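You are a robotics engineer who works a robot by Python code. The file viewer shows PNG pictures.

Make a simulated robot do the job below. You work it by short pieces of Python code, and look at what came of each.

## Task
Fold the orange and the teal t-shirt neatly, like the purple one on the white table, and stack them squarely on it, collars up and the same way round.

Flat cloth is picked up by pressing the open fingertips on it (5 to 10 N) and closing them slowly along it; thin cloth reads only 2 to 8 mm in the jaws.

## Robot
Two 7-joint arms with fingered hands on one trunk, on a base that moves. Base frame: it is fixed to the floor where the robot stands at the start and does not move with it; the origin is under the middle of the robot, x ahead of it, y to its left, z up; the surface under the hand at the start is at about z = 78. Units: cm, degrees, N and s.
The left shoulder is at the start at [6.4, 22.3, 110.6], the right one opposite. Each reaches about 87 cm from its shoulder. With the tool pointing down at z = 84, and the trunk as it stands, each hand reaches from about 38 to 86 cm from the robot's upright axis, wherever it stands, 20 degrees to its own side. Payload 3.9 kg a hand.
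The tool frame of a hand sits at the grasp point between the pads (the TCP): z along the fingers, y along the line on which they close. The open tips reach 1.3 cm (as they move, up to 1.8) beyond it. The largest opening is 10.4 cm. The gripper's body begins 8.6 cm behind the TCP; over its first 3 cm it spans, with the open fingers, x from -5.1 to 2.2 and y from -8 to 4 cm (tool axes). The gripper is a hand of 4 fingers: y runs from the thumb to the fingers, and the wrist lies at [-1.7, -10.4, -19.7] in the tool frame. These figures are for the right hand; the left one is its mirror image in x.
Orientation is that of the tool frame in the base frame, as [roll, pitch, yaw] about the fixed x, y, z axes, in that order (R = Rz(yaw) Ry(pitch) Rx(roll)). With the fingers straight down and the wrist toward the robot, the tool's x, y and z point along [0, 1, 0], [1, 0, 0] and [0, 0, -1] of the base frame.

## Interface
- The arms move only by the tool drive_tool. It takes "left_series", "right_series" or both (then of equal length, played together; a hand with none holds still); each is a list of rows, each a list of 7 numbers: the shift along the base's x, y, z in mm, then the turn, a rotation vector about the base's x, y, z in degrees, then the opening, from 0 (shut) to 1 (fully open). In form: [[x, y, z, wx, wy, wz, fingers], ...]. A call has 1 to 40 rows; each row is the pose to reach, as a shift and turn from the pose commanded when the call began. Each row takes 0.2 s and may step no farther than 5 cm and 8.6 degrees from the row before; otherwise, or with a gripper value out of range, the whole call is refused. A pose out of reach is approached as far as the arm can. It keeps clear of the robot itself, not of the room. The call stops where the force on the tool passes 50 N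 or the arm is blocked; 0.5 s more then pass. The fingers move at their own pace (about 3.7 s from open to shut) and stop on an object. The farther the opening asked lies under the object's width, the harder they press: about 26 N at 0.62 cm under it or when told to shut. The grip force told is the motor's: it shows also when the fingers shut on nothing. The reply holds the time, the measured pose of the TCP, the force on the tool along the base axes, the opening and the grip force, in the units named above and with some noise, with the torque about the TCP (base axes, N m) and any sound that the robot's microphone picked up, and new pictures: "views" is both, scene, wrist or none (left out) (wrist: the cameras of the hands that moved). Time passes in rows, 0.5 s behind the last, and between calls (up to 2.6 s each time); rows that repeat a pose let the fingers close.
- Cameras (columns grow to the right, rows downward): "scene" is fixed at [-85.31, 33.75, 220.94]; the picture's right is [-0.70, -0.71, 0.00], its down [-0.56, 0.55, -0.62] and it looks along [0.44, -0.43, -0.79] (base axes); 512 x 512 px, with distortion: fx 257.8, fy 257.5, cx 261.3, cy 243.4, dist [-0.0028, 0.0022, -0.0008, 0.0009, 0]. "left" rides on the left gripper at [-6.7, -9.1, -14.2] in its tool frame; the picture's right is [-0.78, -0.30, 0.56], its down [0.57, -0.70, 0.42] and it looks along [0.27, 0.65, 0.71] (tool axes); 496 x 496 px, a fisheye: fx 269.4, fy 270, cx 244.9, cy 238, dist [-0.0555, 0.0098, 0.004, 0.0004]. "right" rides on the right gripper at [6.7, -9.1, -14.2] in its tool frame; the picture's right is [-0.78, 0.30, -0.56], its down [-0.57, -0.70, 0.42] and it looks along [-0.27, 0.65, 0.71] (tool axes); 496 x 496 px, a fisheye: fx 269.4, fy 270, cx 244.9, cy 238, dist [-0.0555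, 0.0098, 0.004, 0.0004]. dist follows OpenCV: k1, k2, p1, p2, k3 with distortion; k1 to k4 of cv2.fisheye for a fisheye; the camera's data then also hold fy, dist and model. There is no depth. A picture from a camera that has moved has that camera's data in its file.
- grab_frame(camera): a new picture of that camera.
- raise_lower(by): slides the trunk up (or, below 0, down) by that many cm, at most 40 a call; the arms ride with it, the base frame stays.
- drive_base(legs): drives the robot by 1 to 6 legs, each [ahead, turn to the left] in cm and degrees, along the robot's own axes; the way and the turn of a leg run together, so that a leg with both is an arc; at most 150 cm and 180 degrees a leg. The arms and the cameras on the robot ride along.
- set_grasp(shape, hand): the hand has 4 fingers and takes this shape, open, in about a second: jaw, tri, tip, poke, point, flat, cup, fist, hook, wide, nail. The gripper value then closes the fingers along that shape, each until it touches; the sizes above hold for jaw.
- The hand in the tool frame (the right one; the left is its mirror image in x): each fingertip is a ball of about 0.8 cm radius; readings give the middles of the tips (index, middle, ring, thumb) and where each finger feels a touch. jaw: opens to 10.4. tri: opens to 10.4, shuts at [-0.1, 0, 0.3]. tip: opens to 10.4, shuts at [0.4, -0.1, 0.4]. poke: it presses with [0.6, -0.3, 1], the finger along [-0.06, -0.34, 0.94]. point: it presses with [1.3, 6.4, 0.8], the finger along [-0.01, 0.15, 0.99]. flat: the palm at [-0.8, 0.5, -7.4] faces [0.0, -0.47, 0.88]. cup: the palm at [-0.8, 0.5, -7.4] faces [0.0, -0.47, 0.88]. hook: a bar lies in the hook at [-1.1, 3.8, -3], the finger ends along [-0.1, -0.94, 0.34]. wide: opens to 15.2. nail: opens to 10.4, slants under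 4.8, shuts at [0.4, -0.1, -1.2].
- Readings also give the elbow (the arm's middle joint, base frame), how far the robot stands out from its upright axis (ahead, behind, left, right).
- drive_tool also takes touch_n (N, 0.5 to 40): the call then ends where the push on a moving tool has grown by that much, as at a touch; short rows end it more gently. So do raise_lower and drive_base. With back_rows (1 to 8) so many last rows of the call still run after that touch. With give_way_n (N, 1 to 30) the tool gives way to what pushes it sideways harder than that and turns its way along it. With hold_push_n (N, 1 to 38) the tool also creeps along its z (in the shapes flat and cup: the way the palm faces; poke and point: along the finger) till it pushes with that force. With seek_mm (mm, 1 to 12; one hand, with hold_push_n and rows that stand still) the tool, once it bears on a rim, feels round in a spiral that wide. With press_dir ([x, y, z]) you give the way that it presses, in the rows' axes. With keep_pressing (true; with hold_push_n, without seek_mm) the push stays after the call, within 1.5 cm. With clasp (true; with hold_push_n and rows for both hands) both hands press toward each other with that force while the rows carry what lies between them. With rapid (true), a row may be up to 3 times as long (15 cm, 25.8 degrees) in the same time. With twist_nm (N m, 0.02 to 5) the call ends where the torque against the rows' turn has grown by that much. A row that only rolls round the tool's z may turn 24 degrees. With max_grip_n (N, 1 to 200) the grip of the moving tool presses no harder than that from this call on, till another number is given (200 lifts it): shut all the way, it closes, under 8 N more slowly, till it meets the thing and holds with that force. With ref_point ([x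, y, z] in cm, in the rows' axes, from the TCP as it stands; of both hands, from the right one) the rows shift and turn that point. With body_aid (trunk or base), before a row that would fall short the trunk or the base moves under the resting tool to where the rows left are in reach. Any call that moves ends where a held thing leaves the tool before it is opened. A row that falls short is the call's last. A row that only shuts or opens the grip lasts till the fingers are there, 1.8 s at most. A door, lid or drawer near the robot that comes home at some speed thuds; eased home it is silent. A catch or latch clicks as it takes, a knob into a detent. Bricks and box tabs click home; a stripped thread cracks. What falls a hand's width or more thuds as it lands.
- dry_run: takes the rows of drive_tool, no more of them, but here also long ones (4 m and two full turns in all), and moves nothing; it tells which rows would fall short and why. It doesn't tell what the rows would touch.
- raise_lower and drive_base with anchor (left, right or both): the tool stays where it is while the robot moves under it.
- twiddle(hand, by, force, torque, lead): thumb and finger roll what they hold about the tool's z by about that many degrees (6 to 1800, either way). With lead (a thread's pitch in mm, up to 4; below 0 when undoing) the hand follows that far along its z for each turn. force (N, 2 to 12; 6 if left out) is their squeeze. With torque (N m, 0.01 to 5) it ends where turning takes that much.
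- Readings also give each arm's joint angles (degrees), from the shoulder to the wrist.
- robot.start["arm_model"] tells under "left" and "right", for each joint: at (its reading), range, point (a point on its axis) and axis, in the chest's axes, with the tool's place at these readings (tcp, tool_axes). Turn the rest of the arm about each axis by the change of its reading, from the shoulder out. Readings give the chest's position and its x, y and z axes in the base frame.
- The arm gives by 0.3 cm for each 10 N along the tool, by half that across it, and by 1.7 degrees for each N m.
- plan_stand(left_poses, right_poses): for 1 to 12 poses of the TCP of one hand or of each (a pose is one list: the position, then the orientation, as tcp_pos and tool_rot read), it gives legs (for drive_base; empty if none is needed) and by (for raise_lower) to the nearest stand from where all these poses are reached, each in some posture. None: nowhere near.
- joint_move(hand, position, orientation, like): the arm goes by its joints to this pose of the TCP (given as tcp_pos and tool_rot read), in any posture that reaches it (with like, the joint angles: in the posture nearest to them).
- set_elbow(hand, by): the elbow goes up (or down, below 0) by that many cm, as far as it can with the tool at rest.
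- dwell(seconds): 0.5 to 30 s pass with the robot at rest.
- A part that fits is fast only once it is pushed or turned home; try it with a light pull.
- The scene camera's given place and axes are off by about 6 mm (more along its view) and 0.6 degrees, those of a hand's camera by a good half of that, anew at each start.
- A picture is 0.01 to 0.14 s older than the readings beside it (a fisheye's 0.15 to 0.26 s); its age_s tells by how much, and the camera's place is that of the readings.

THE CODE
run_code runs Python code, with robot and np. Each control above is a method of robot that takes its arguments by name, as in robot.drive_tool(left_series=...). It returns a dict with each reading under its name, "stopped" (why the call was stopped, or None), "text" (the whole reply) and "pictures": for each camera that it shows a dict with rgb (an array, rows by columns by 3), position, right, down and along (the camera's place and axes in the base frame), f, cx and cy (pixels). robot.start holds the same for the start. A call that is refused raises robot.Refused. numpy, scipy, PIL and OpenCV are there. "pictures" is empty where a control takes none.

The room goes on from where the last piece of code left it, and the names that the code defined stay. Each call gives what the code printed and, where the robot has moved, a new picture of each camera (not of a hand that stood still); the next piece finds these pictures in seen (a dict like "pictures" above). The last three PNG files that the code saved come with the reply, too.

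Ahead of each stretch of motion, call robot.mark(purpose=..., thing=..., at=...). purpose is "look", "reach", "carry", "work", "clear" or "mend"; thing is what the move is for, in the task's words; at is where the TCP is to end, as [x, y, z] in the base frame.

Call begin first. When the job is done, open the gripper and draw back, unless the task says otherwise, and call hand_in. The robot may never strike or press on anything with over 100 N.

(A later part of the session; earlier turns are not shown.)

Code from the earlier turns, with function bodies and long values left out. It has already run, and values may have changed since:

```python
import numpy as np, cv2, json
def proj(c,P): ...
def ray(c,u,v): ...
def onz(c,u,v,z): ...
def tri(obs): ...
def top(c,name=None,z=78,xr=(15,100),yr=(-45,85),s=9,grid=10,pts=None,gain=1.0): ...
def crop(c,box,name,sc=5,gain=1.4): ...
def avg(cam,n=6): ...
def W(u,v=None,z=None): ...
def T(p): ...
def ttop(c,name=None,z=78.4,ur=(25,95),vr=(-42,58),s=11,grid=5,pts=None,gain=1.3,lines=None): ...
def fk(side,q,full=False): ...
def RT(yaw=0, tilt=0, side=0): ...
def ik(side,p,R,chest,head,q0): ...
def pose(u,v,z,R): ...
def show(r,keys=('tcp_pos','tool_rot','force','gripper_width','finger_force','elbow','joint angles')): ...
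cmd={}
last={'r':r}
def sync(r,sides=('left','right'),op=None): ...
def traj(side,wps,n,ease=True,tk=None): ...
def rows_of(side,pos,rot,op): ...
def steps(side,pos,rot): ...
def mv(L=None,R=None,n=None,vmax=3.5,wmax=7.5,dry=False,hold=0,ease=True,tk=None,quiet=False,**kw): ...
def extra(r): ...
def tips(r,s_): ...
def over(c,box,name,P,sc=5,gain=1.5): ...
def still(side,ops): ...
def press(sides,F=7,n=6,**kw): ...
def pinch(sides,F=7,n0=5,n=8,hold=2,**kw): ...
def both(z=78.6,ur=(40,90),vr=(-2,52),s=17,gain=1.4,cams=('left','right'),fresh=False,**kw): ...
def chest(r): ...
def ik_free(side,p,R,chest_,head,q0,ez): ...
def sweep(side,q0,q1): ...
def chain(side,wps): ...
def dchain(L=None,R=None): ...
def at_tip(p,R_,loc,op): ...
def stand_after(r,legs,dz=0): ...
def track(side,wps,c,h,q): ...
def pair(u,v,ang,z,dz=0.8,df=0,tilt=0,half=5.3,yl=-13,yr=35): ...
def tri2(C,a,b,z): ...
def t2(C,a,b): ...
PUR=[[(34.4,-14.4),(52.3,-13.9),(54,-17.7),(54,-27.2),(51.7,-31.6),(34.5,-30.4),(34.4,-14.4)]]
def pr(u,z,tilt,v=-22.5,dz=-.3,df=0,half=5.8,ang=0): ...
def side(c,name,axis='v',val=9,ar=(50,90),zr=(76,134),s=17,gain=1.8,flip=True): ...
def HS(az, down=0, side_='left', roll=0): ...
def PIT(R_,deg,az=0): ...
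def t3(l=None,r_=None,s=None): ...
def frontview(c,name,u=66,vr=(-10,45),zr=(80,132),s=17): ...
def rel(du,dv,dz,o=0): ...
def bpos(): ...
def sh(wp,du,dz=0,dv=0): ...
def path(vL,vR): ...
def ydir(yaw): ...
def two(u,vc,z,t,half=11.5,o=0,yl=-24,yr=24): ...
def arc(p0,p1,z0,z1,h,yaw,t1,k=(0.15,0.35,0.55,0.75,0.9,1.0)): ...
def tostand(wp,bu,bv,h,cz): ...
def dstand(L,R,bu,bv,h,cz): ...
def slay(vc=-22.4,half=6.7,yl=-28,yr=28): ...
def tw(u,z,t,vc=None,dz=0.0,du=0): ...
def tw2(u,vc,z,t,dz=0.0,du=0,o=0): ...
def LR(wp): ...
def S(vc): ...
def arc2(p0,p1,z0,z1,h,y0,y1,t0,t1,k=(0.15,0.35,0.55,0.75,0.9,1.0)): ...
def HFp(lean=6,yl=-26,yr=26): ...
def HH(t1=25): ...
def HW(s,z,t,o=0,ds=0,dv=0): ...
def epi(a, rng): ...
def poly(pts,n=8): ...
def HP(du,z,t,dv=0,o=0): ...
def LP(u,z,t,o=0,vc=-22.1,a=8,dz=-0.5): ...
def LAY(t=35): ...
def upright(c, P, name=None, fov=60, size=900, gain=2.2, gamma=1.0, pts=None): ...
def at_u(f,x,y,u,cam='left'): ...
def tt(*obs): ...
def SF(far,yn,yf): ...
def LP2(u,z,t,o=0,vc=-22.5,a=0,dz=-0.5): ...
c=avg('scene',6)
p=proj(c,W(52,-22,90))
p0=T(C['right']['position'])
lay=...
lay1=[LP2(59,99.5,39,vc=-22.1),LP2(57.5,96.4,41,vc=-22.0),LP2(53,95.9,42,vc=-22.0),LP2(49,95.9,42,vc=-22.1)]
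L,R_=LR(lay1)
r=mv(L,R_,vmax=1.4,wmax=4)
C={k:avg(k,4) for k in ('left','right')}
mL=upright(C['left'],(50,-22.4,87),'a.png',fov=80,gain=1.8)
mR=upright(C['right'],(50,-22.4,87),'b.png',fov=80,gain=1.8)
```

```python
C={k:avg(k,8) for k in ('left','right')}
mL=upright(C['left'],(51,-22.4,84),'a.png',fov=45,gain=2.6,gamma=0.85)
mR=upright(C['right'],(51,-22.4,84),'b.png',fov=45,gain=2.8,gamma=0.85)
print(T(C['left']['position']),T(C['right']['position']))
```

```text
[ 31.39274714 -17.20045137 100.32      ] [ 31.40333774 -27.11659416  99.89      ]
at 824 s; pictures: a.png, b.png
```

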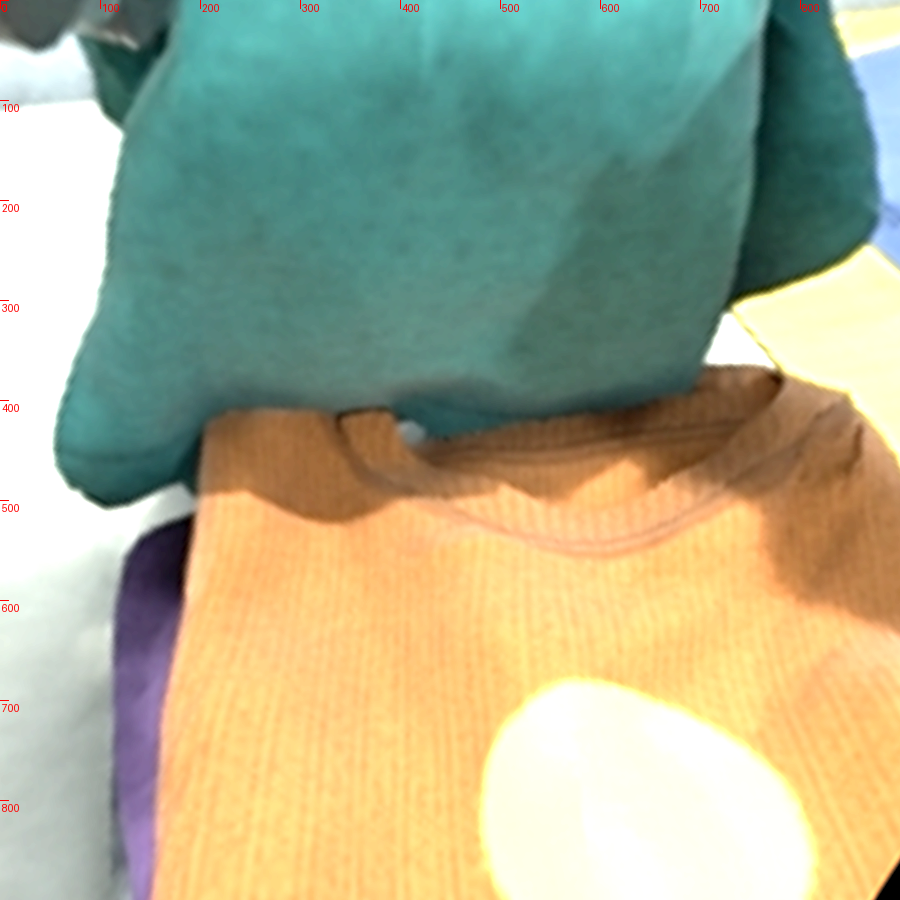

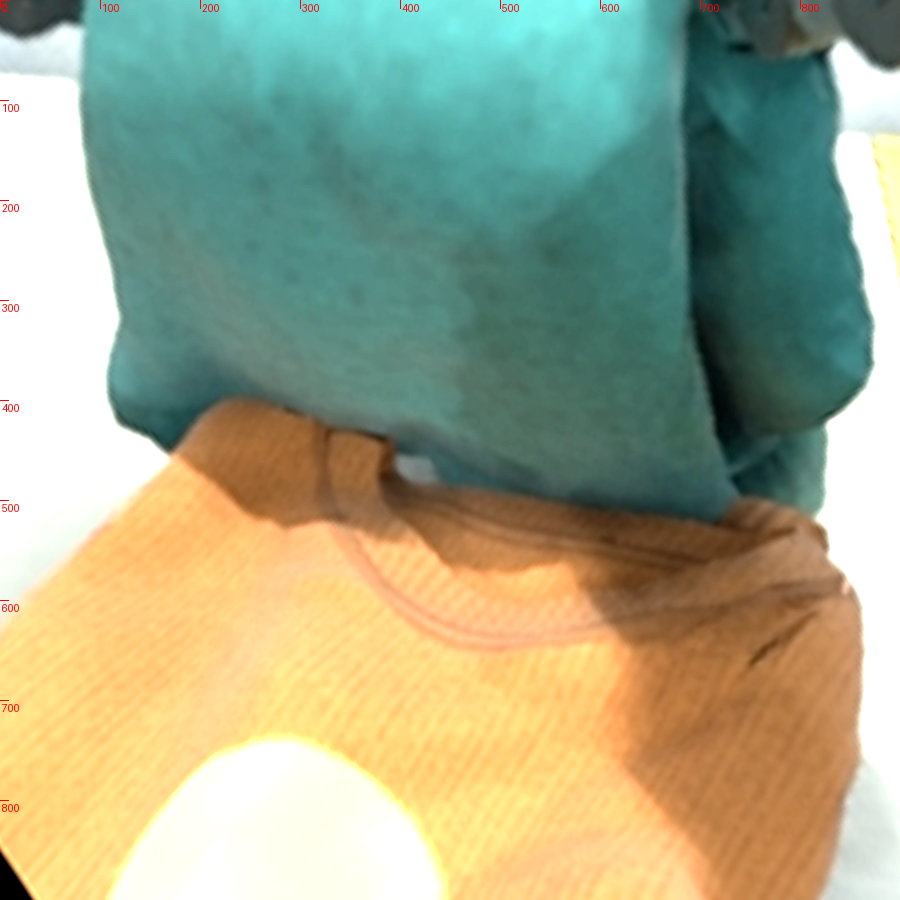

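```python
for nm,a,b in [('tip L',(390,408),(390,438)),('seam L',(338,412),(322,428)),('sh L',(215,413),(228,400)),('tip R',(782,374),(800,530)),('sh R',(850,397),(845,583)),('neck',(595,550),(500,645)),('hem L',(65,470),(110,400)),('bulge',(878,210),(872,350)),('sun top',(575,678),(280,738))]:
    print(nm,t2(C,mL(*a),mR(*b)))
```

```text
tip L (array([ 50.8, -21.1,  85. ]), np.float64(4.5))
seam L (array([ 49.9, -19.7,  85.7]), np.float64(4.8))
sh L (array([ 50.7, -17.2,  85.6]), np.float64(5.0))
tip R (array([ 49.4, -30.2,  85.3]), np.float64(4.8))
sh R (array([ 47.7, -30.9,  85.6]), np.float64(5.4))
neck (array([ 46.5, -24.6,  83.6]), np.float64(5.2))
hem L (array([ 51.1, -13.7,  84.5]), np.float64(3.6))
bulge (array([ 48. , -30.4,  90.3]), np.float64(3.7))
sun top (array([ 41.4, -22.1,  86.3]), np.float64(5.6))
at 824 s; pictures: none, as the robot has not moved
```

```python
wp=[LP2(53.5,96.2,42,vc=-22.2),LP2(56.3,97.8,42,vc=-22.3),LP2(55.8,100,42,vc=-22.4)]
L,R_=LR(wp);print(dchain(L,R_))
robot.mark(purpose='mend',thing='teal t-shirt',at=list(W(*L[-1][:3])))
r=mv(L,R_,vmax=1.4,wmax=4)
C={k:avg(k,5) for k in ('left','right')}
mL=upright(C['left'],(52,-22.4,87),'a.png',fov=60,gain=2.2)
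mR=upright(C['right'],(52,-22.4,87),'b.png',fov=60,gain=2.2)
```

```text
['every row is in reach']
True
t 826.9 stopped: None base [-4.88, 9.93, -5.7] chest [-4.56, 9.64, 119.02]
left T [ 55.75 -17.36 100.01] rot [138.1, -0.1, 83.0] F [-0.2, 0.4, 0.0] w 0.46 ff 25.7 elb [32. 24. 97.] q [36.5, 14.4, -54.0, 95.9, -34.5, -69.2, 72.6]
right T [ 55.78 -27.54  99.53] rot [137.9, 0.1, 126.6] F [-0.1, -0.2, 0.4] w 0.32 ff 26.0 elb [  2. -41. 113.] q [40.3, 69.3, -52.8, 106.0, 66.4, -1.7, 7.7]
at 828 s; pictures: scene, right, left, a.png, b.png
```

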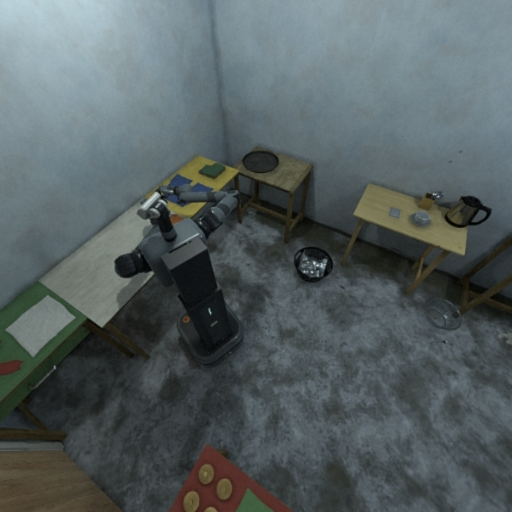

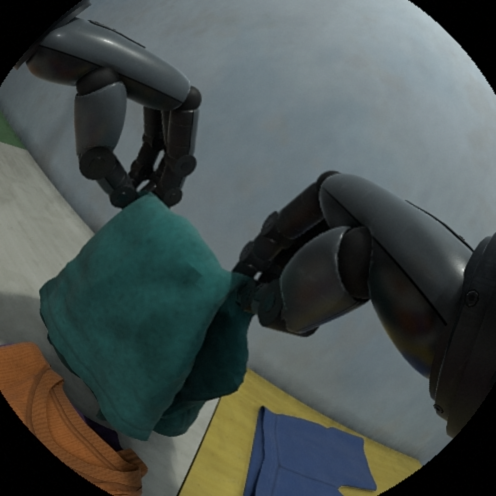

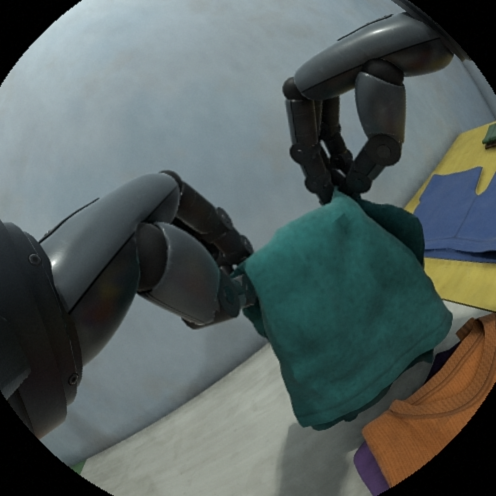

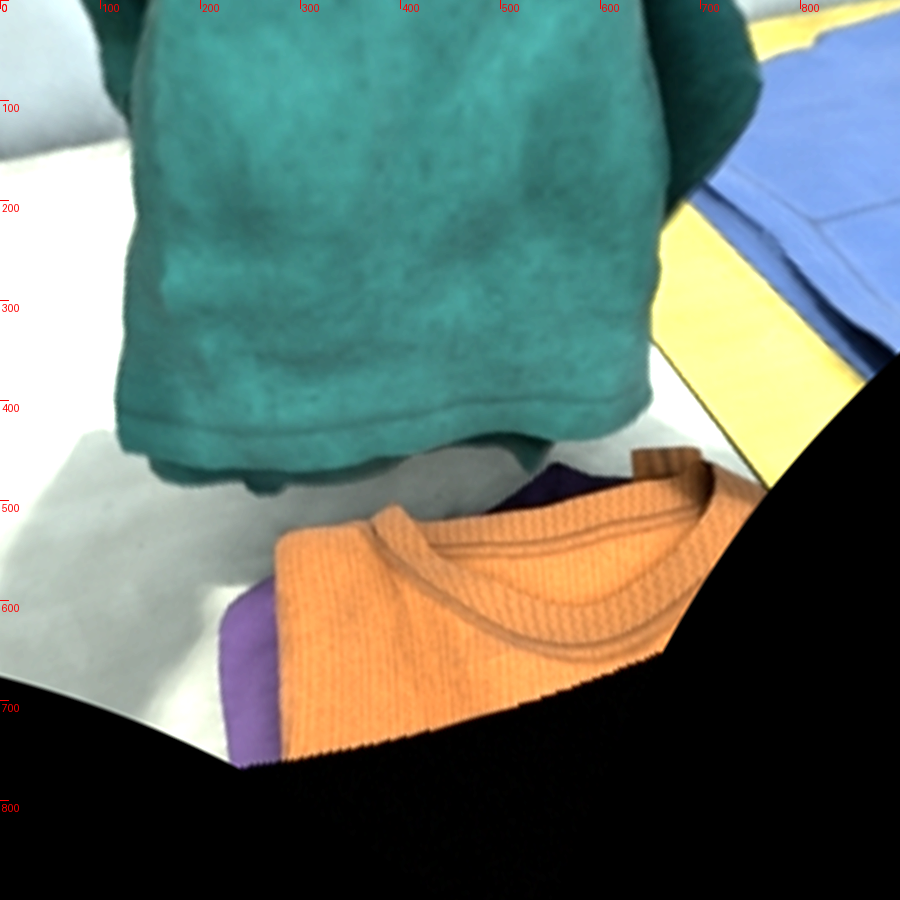

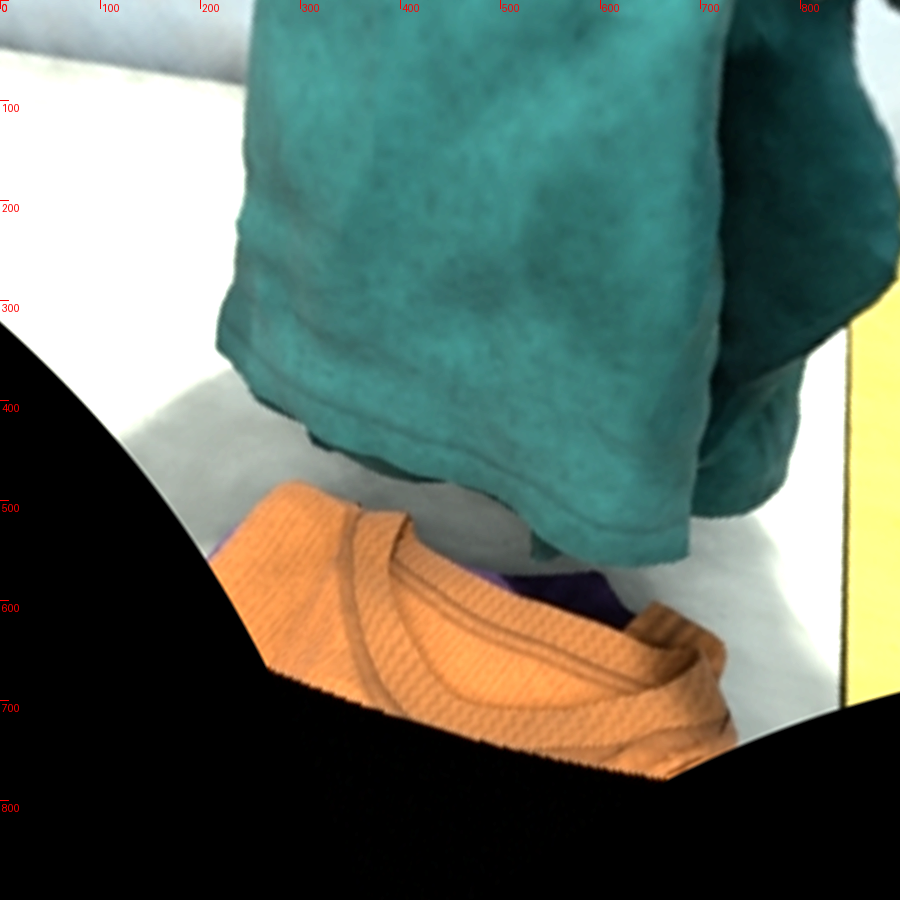

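```python
for nm,a,b in [('or tipL',(394,505),(408,514)),('or shL',(280,540),(288,484)),('or tipR',(708,463),(698,652)),('or piece',(634,452),(655,603)),('or neck',(590,660),(560,752)),('purR',(557,463),(600,572)),('hemL',(119,445),(218,345)),('hemR',(650,410),(688,556)),('flapR',(532,472),(535,558)),('bit',(265,493),(315,440)),('hem mid',(400,455),(450,480))]:
    print(nm,t2(C,mL(*a),mR(*b)))
print(T(C['left']['position']),T(C['right']['position']))
```

```text
or tipL (array([ 52.5, -20.8,  83.4]), np.float64(4.2))
or shL (array([ 51.6, -17.1,  84.5]), np.float64(4.6))
or tipR (array([ 49.6, -30.3,  85.3]), np.float64(4.2))
or piece (array([ 51.6, -29.1,  83.9]), np.float64(4.4))
or neck (array([ 49.6, -27.7,  74.2]), np.float64(0.2))
purR (array([ 53.5, -27.3,  81.9]), np.float64(4.0))
hemL (array([ 54.3, -13.5,  87.2]), np.float64(4.9))
hemR (array([ 52.2, -29.6,  85.4]), np.float64(2.8))
flapR (array([ 51.7, -25.4,  84.2]), np.float64(4.4))
bit (array([ 53.7, -17. ,  84.3]), np.float64(3.9))
hem mid (array([ 54.4, -21.7,  83.5]), np.float64(4.5))
[ 38.14562159 -17.5278451  104.45      ] [ 38.2057741  -27.37439179 104.        ]
at 828 s; pictures: none, as the robot has not moved
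```

```python
wp=[LP2(53.2,100.2,42,vc=-22.4),LP2(51.8,99.3,42,vc=-22.4),LP2(50.5,98.0,42,vc=-22.4),LP2(47.3,97.2,42,vc=-22.4)]
L,R_=LR(wp);print(dchain(L,R_))
robot.mark(purpose='carry',thing='teal t-shirt',at=list(W(36.5,-17.3,88)))
r=mv(L,R_,vmax=1.2,wmax=4)
C={k:avg(k,5) for k in ('left','right')}
mL=upright(C['left'],(50,-22.4,86),'a.png',fov=60,gain=2.4)
mR=upright(C['right'],(50,-22.4,86),'b.png',fov=60,gain=2.6)
```

```text
['every row is in reach']
True
t 830.8 stopped: None base [-4.88, 9.93, -5.7] chest [-4.55, 9.64, 118.97]
left T [ 47.28 -17.34  97.18] rot [138.1, 0.0, 83.0] F [0.1, 0.1, -0.1] w 0.46 ff 25.6 elb [29. 25. 95.] q [29.8, 11.9, -62.2, 101.6, -43.4, -76.6, 75.2]
right T [ 47.29 -27.58  96.75] rot [138.0, 0.1, 126.7] F [-0.1, 0.0, 0.2] w 0.32 ff 25.9 elb [ -6. -41. 112.] q [17.3, 76.0, -38.3, 118.7, 60.0, 1.0, 8.1]
at 836 s; pictures: scene, right, left, a.png, b.png
```

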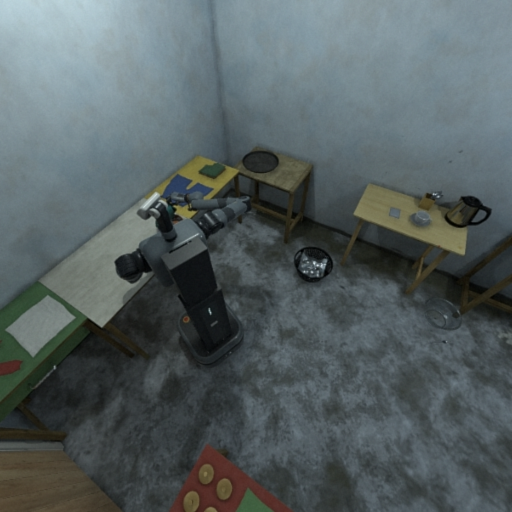

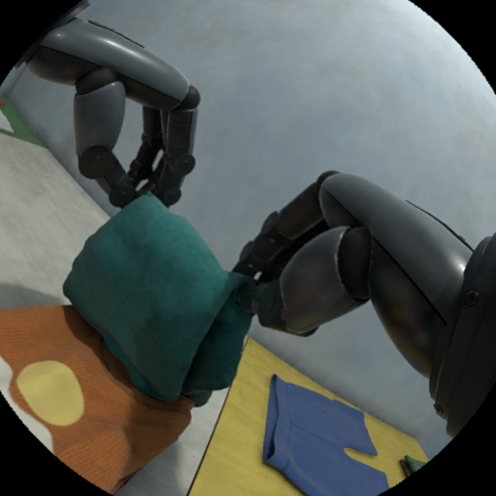

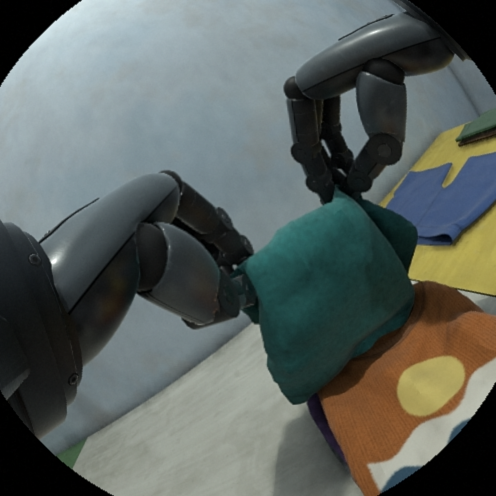

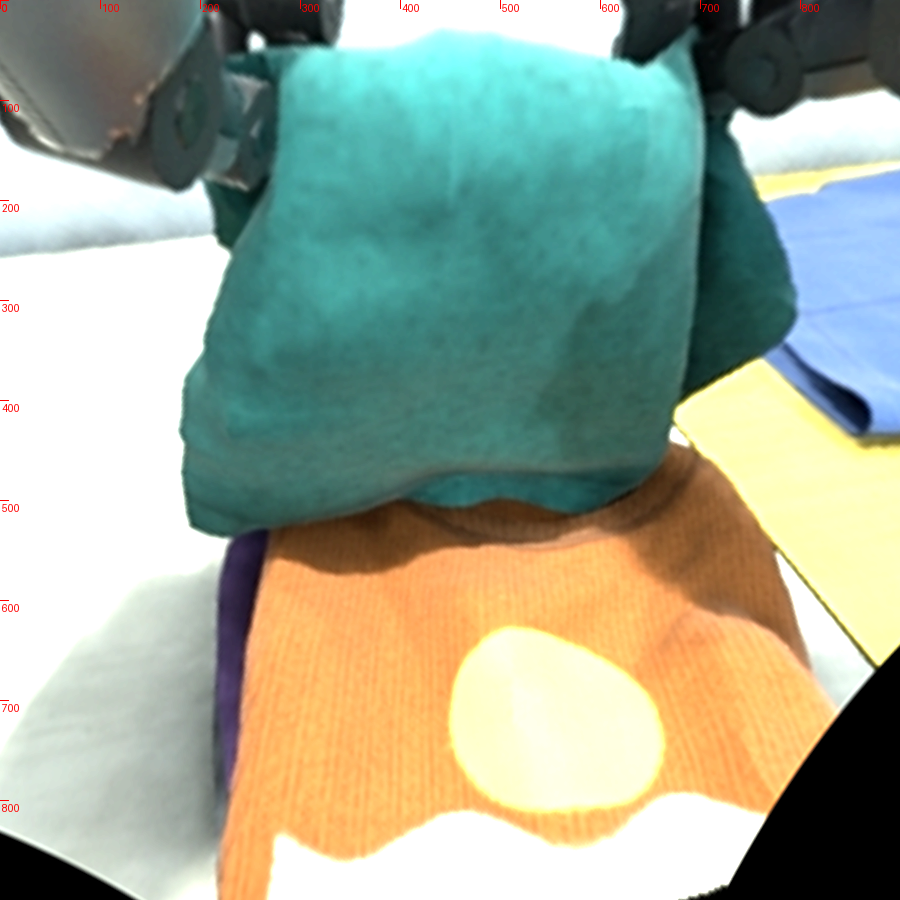

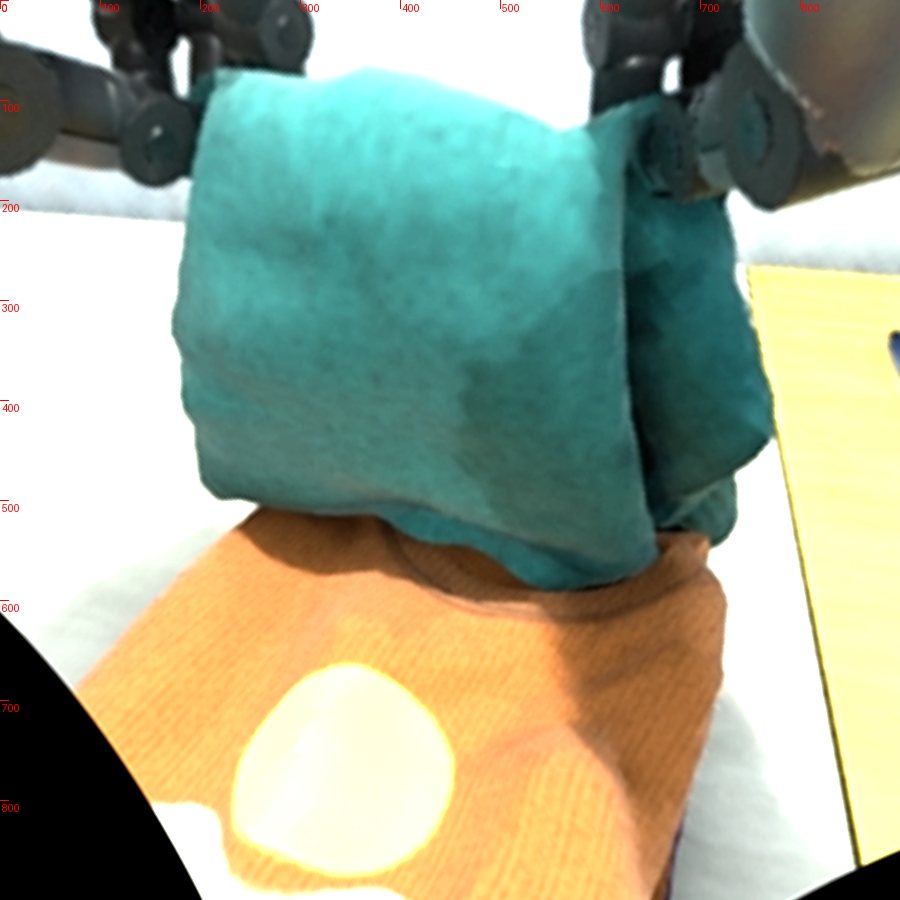

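```python
wp=[LP2(43,95.5,42,vc=-22.4),LP2(39.4,92.3,40,vc=-22.4),LP2(36.7,88.6,36,vc=-22.4)]
wo=[LP2(36.5,88.0,28,1.5,vc=-22.4),LP2(35.5,88,15,2.8,vc=-22.4),LP2(33.5,88.3,5,2.8,vc=-22.4),LP2(34,93,5,2.8,vc=-22.4)]
print(dchain(*LR(wp+wo)))
L,R_=LR(wp)
r=mv(L,R_,vmax=1.5,wmax=4)
C={k:avg(k,5) for k in ('left','right')}
mL=upright(C['left'],(41,-22.4,86),'a.png',fov=70,gain=2.0)
mR=upright(C['right'],(41,-22.4,86),'b.png',fov=70,gain=2.2)
c=avg('scene',6);C['scene']=c
p=proj(c,W(45,-22,86));crop(c,(int(p[0])-35,int(p[1])-35,int(p[0])+35,int(p[1])+35),'c.png',11,1.8)
```

```text
['every row is in reach']
True
t 839.0 stopped: None base [-4.88, 9.93, -5.7] chest [-4.59, 9.63, 119.0]
left T [ 36.73 -17.36  88.6 ] rot [144.0, 0.0, 83.2] F [0.0, 0.6, 0.3] w 0.43 ff 25.6 elb [23. 25. 92.] q [21.0, 7.7, -74.6, 98.6, -50.5, -83.3, 82.4]
right T [ 36.65 -27.61  88.14] rot [143.8, 0.2, 126.6] F [0.0, -0.1, 0.5] w 0.32 ff 26.0 elb [-13. -40. 113.] q [-7.4, 81.3, -30.9, 125.5, 55.5, 7.4, 2.9]
at 847 s; pictures: scene, right, left, a.png, b.png, c.png
```

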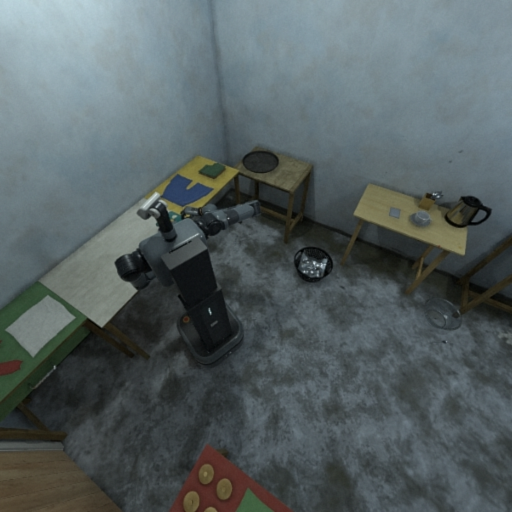

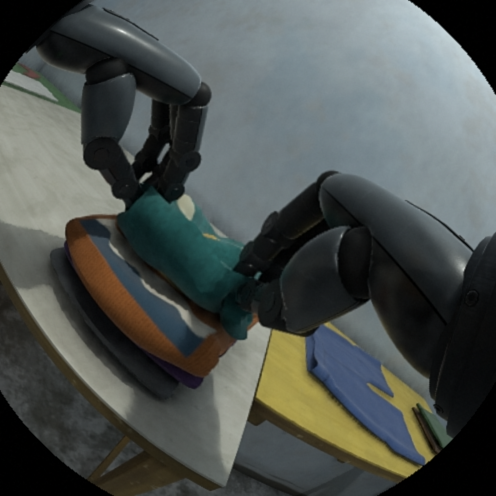

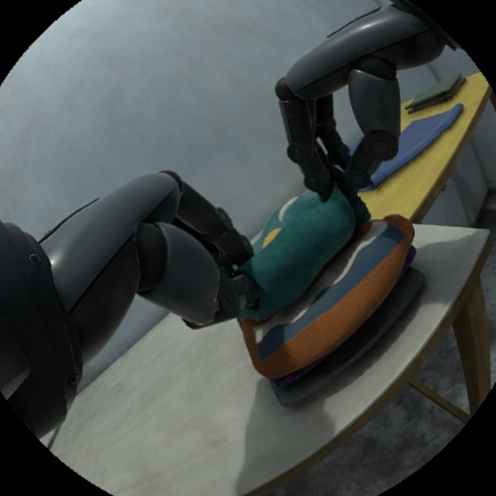

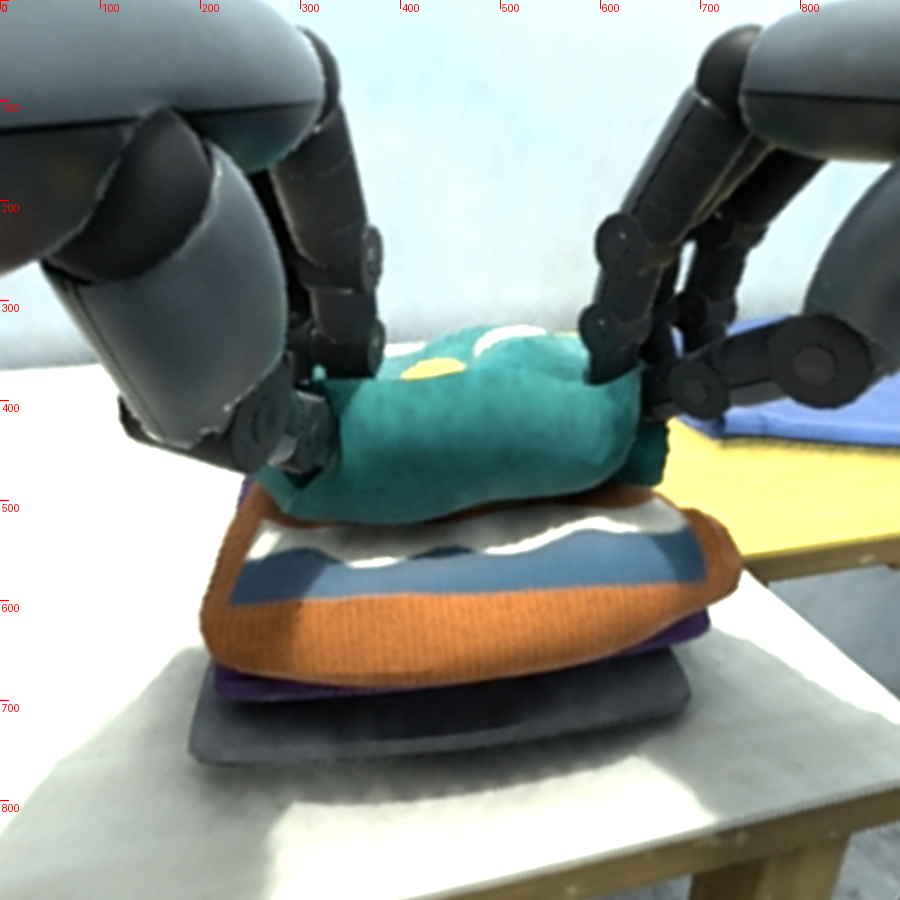

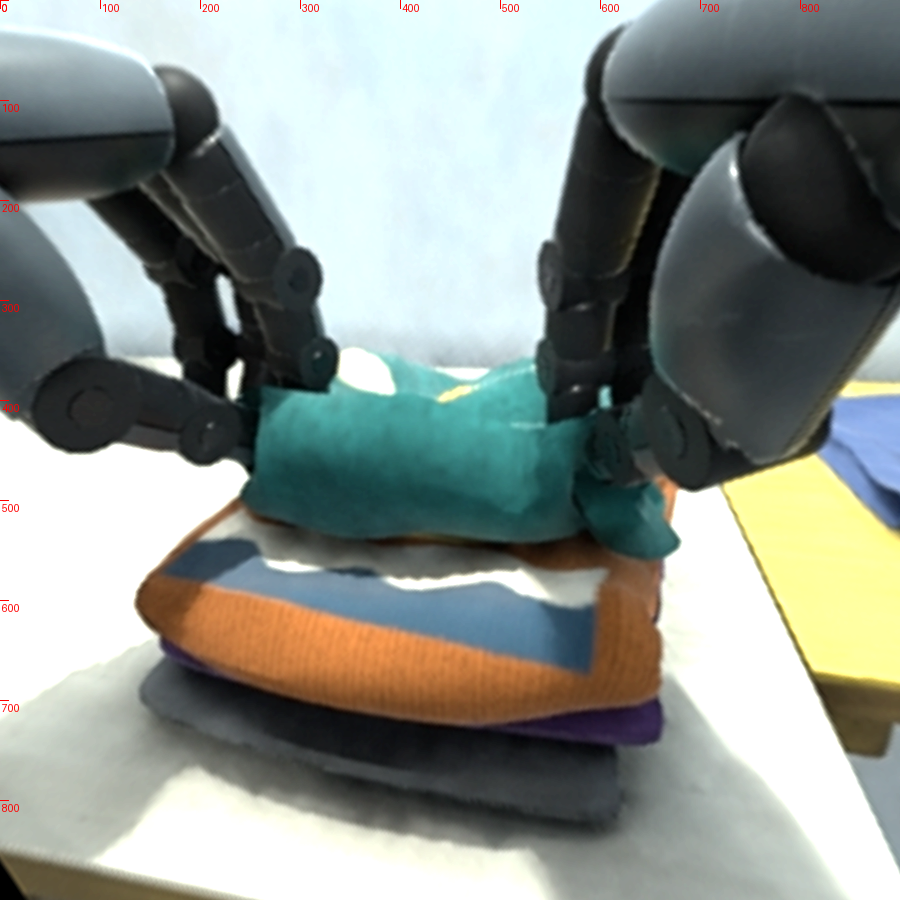

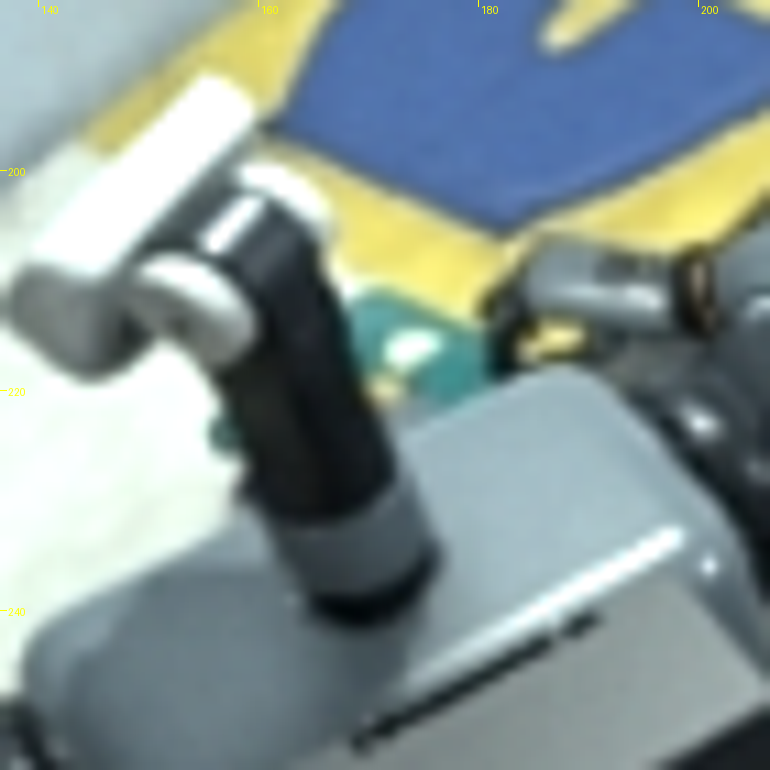

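```python
for z in (83.5,85,86.5):
    print(z,[np.round(T(onz(c,*p,z)),1)[:2].tolist() for p in [(170.8,210.4),(167.5,212),(155,224),(180,215)]])
for nm,a,b in [('yellow dot',(435,369),(458,392)),('blue L',(228,604),(163,575)),('blue R',(704,583),(592,673)),('pouch',(664,482),(678,545)),('pur R',(708,628),(660,740)),('pur L',(215,690),(162,648)),('grey L',(192,755),(142,697)),('grey R',(690,705),(618,820)),('or R',(740,560),(660,660)),('teal bot',(400,522),(340,537))]:
    print(nm,t2(C,mL(*a),mR(*b)))
ttop(c,'a.png',z=85,ur=(28,62),vr=(-40,-6),s=22,gain=1.6,lines=PUR)
```

```text
83.5 [[55.9, -30.6], [56.9, -28.0], [56.1, -14.4], [46.7, -30.4]]
85 [[54.5, -29.6], [55.4, -27.1], [54.7, -13.6], [45.4, -29.5]]
86.5 [[53.1, -28.7], [54.0, -26.2], [53.3, -12.9], [44.0, -28.6]]
yellow dot (array([ 43. , -22.3,  88.1]), np.float64(3.7))
blue L (array([ 34.3, -15.1,  84.4]), np.float64(5.3))
blue R (array([ 32.5, -27.8,  84.5]), np.float64(5.7))
pouch (array([ 39.4, -30.4,  84.3]), np.float64(2.9))
pur R (array([ 34.5, -29.8,  81.1]), np.float64(5.5))
pur L (array([ 34.6, -14.4,  81.4]), np.float64(4.9))
grey L (array([ 34.3, -13.5,  79.5]), np.float64(4.4))
grey R (array([ 33.5, -28.8,  79. ]), np.float64(4.8))
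or R (array([ 33.2, -29.3,  84.6]), np.float64(5.6))
teal bot (array([ 36.4, -20. ,  85.1]), np.float64(5.1))
at 847 s; pictures: a.png
```

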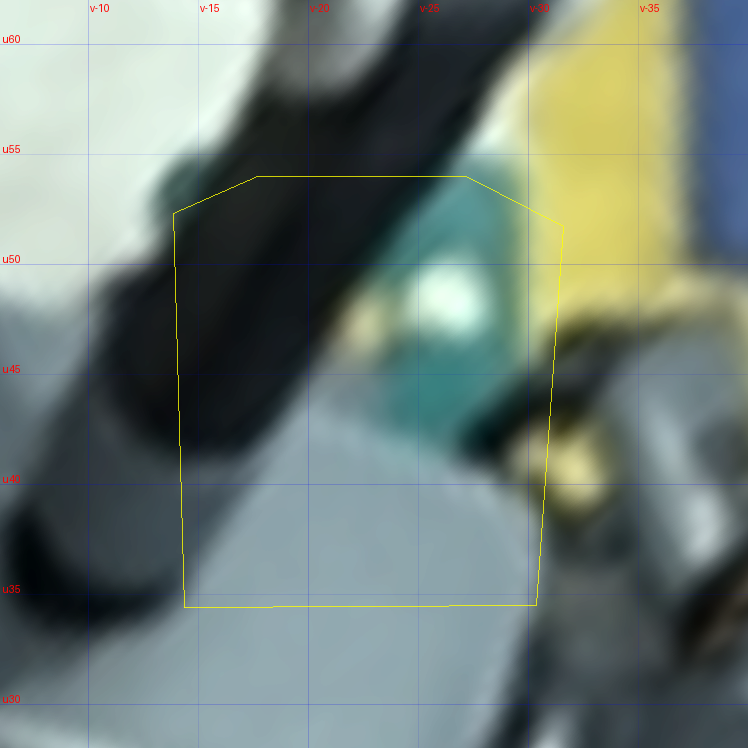

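```python
wo=[LP2(36.1,88.2,30,0.6,vc=-22.4),LP2(35.8,88.1,22,2.0,vc=-22.4),LP2(35,88.2,14,2.8,vc=-22.4),LP2(33.5,88.6,8,2.8,vc=-22.4)]
up=[LP2(33.5,92,6,2.8,vc=-22.4),LP2(39,96.5,5,2.8,vc=-22.4),LP2(47,98.5,0,2.8,vc=-22.4)]
print(dchain(*LR(wo+up)))
robot.mark(purpose='clear',thing='teal t-shirt',at=list(W(*up[-1][0][:3])))
r=mv(*LR(wo),n=12,quiet=True)
r=mv(*LR(up),vmax=2.5)
C=both(z=87,ur=(27,60),vr=(-40,-6),s=24,lines=PUR)
mL=upright(C['left'],(44,-22.4,85),'c.png',fov=70,gain=1.6)
```

```text
['every row is in reach']
True
t 857.0 stopped: None base [-4.88, 9.93, -5.7] chest [-4.59, 9.61, 118.93]
left T [ 47.01 -17.28  98.55] rot [-179.9, 0.1, 82.9] F [-0.2, 0.6, 0.0] w 2.73 ff 0.1 elb [ 36.  19. 103.] q [51.7, 11.0, -50.5, 100.6, 15.8, -101.9, 65.8]
right T [ 47.   -27.55  98.02] rot [179.8, 0.0, 126.5] F [-0.3, 0.3, 0.5] w 2.58 ff 0.1 elb [  4. -41. 113.] q [42.6, 67.2, -38.6, 113.6, 74.6, -60.9, 7.5]
at 857 s; pictures: scene, right, left, a.png, b.png, c.png
```

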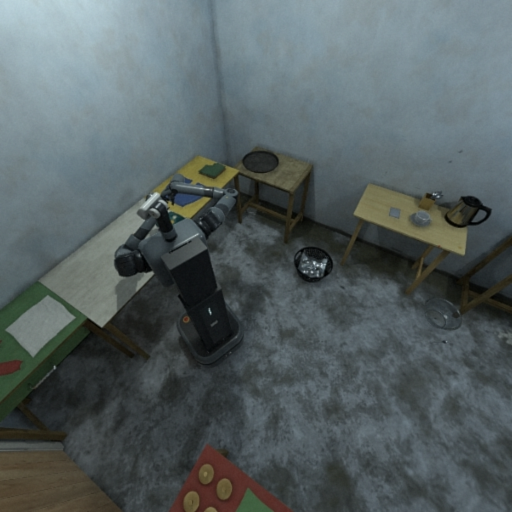

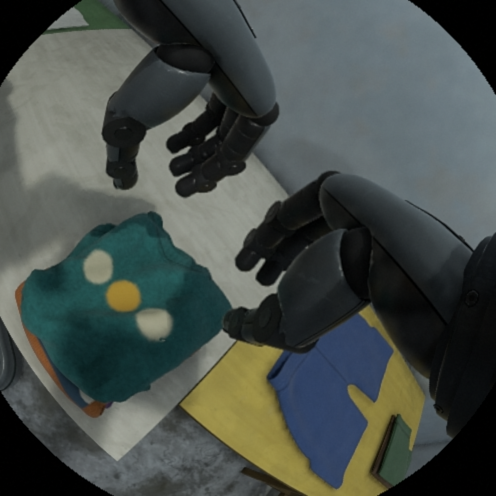

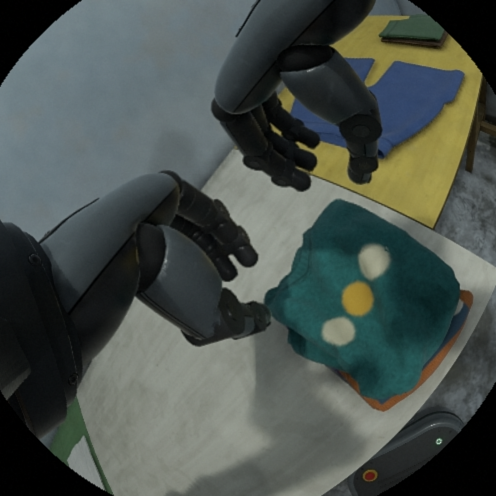

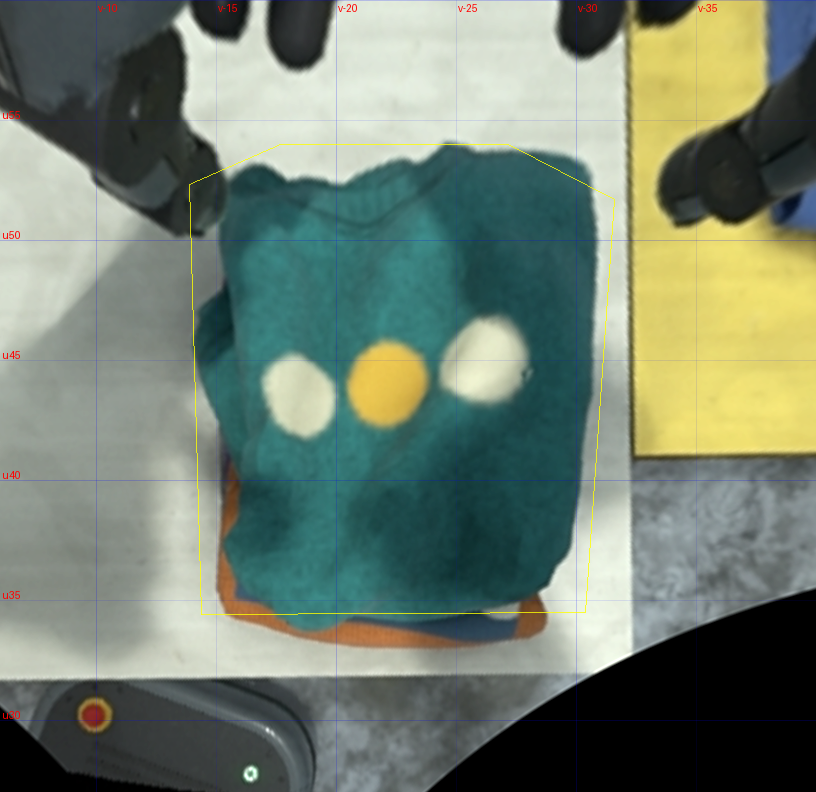

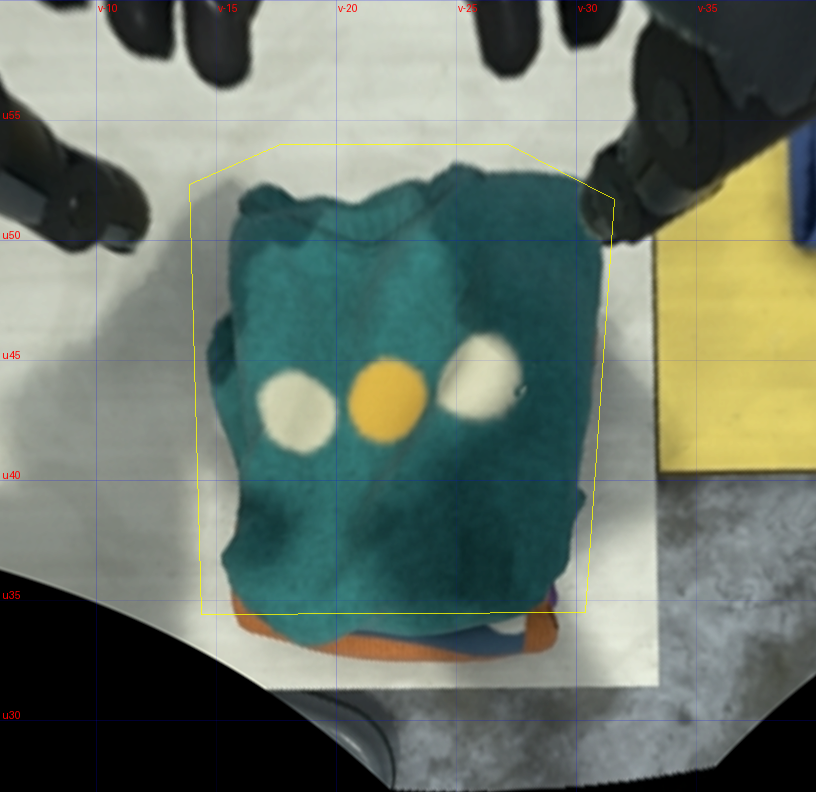

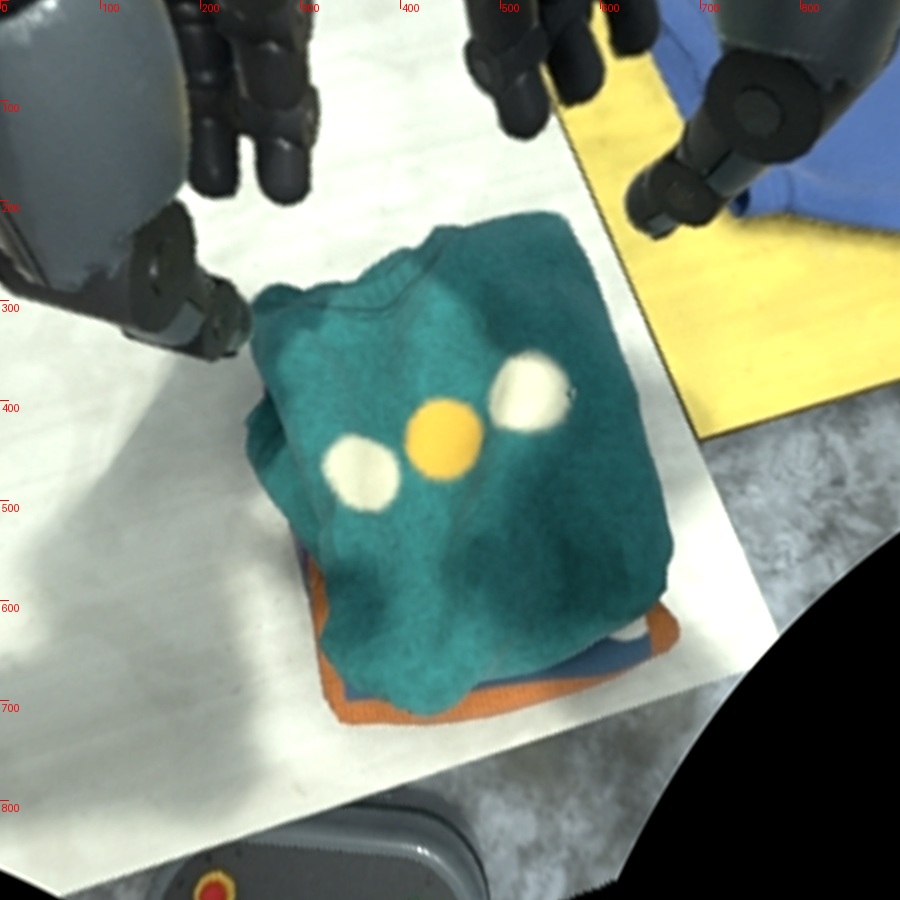

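```python
C={k:avg(k,8) for k in ('left','right')}
def pt(c,x,y,z=87,ur=(27,60),vr=(-40,-6),s=24): return tuple(proj(c,W(ur[1]-y/s,vr[1]-x/s,z)))
for nm,a,b in [('dot L',(299,395),(297,411)),('dot M',(388,383),(388,400)),('dot R',(485,360),(480,377)),('tip R',(450,143),(458,163)),('tip L',(262,166),(268,185)),('neck',(362,225),(368,243)),('blue R',(514,636),(524,650)),('table corner y',(633,456),(658,471)),('hemL',(197,345),(207,360))]:
    print(nm,t2(C,pt(C['left'],*a),pt(C['right'],*b)))
ttop(C['left'],'a.png',z=87,ur=(30,57),vr=(-35,-10),s=34,gain=2.4)
ttop(C['right'],'b.png',z=87,ur=(30,57),vr=(-35,-10),s=34,gain=2.4)
print(T(C['left']['position']),T(C['right']['position']))
```

```text
dot L (array([ 43. , -18.5,  87.6]), np.float64(2.5))
dot M (array([ 43.7, -22.2,  87.1]), np.float64(2.7))
dot R (array([ 44.3, -25.9,  88. ]), np.float64(2.6))
tip R (array([ 55.4, -25.1,  84.5]), np.float64(2.4))
tip L (array([ 53.5, -16.8,  85.7]), np.float64(2.4))
neck (array([ 51.1, -21.1,  85.5]), np.float64(2.4))
blue R (array([ 33. , -28.1,  84.9]), np.float64(2.4))
table corner y (array([ 42.1, -36.2,  79. ]), np.float64(2.3))
hemL (array([ 46.1, -13.7,  84.8]), np.float64(2.2))
[ 36.07865771 -20.12364176 112.75      ] [ 36.05089193 -24.70039051 112.22      ]
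at 857 s; pictures: a.png, b.png
```

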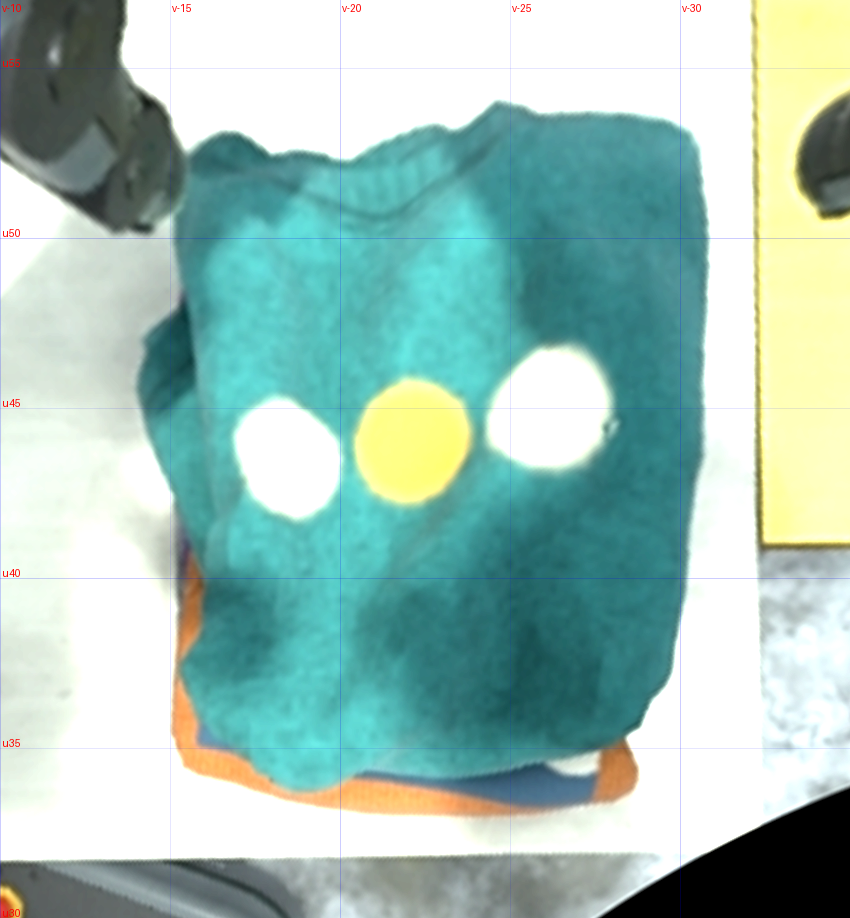

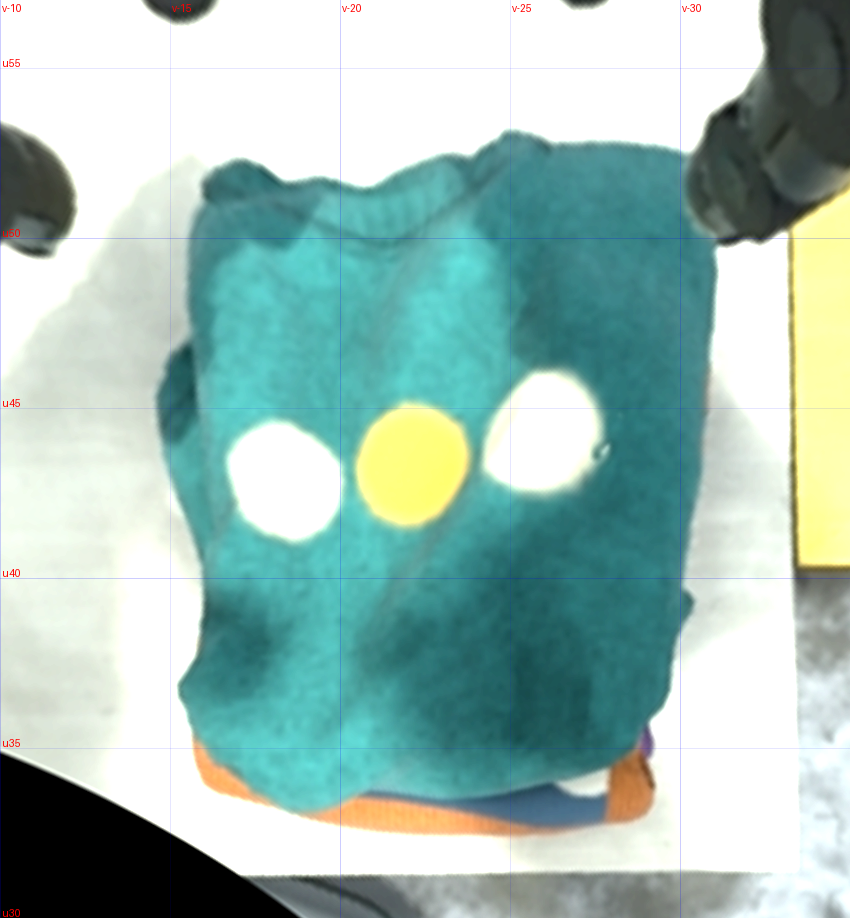

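```python
Lw=[(46,-8,100,RT(-28,8),6),(41,4,97,RT(-40,22),10.4)]
Rw=[(45.5,-27.3,97,RT(12,14),6),(43,-26,93,RT(0,28),10.4)]
print(dchain(Lw,Rw+[(43,-26,77,RT(0,28),10.4),(43,-19,84,RT(0,28),10.4),(43,-19,77,RT(0,28),10.4)]) if False else '')
print(dchain(Lw,Rw))
print(dchain(None,Rw+[(43,-26,77,RT(0,28),10.4),(43,-19,84,RT(0,28),10.4),(43,-19,77,RT(0,28),10.4)]))
```

```text
["left hand would fall short: row 2 (row 2: the arm would meet the robot's body; short by 2.6 cm and 4.0 degrees; the last pose is in reach with the trunk moved by -5.0 cm; with body_aid the robot looks for a place from which the rows are in reach)"]
False
['every row is in reach']
True
at 857 s; pictures: scene
```

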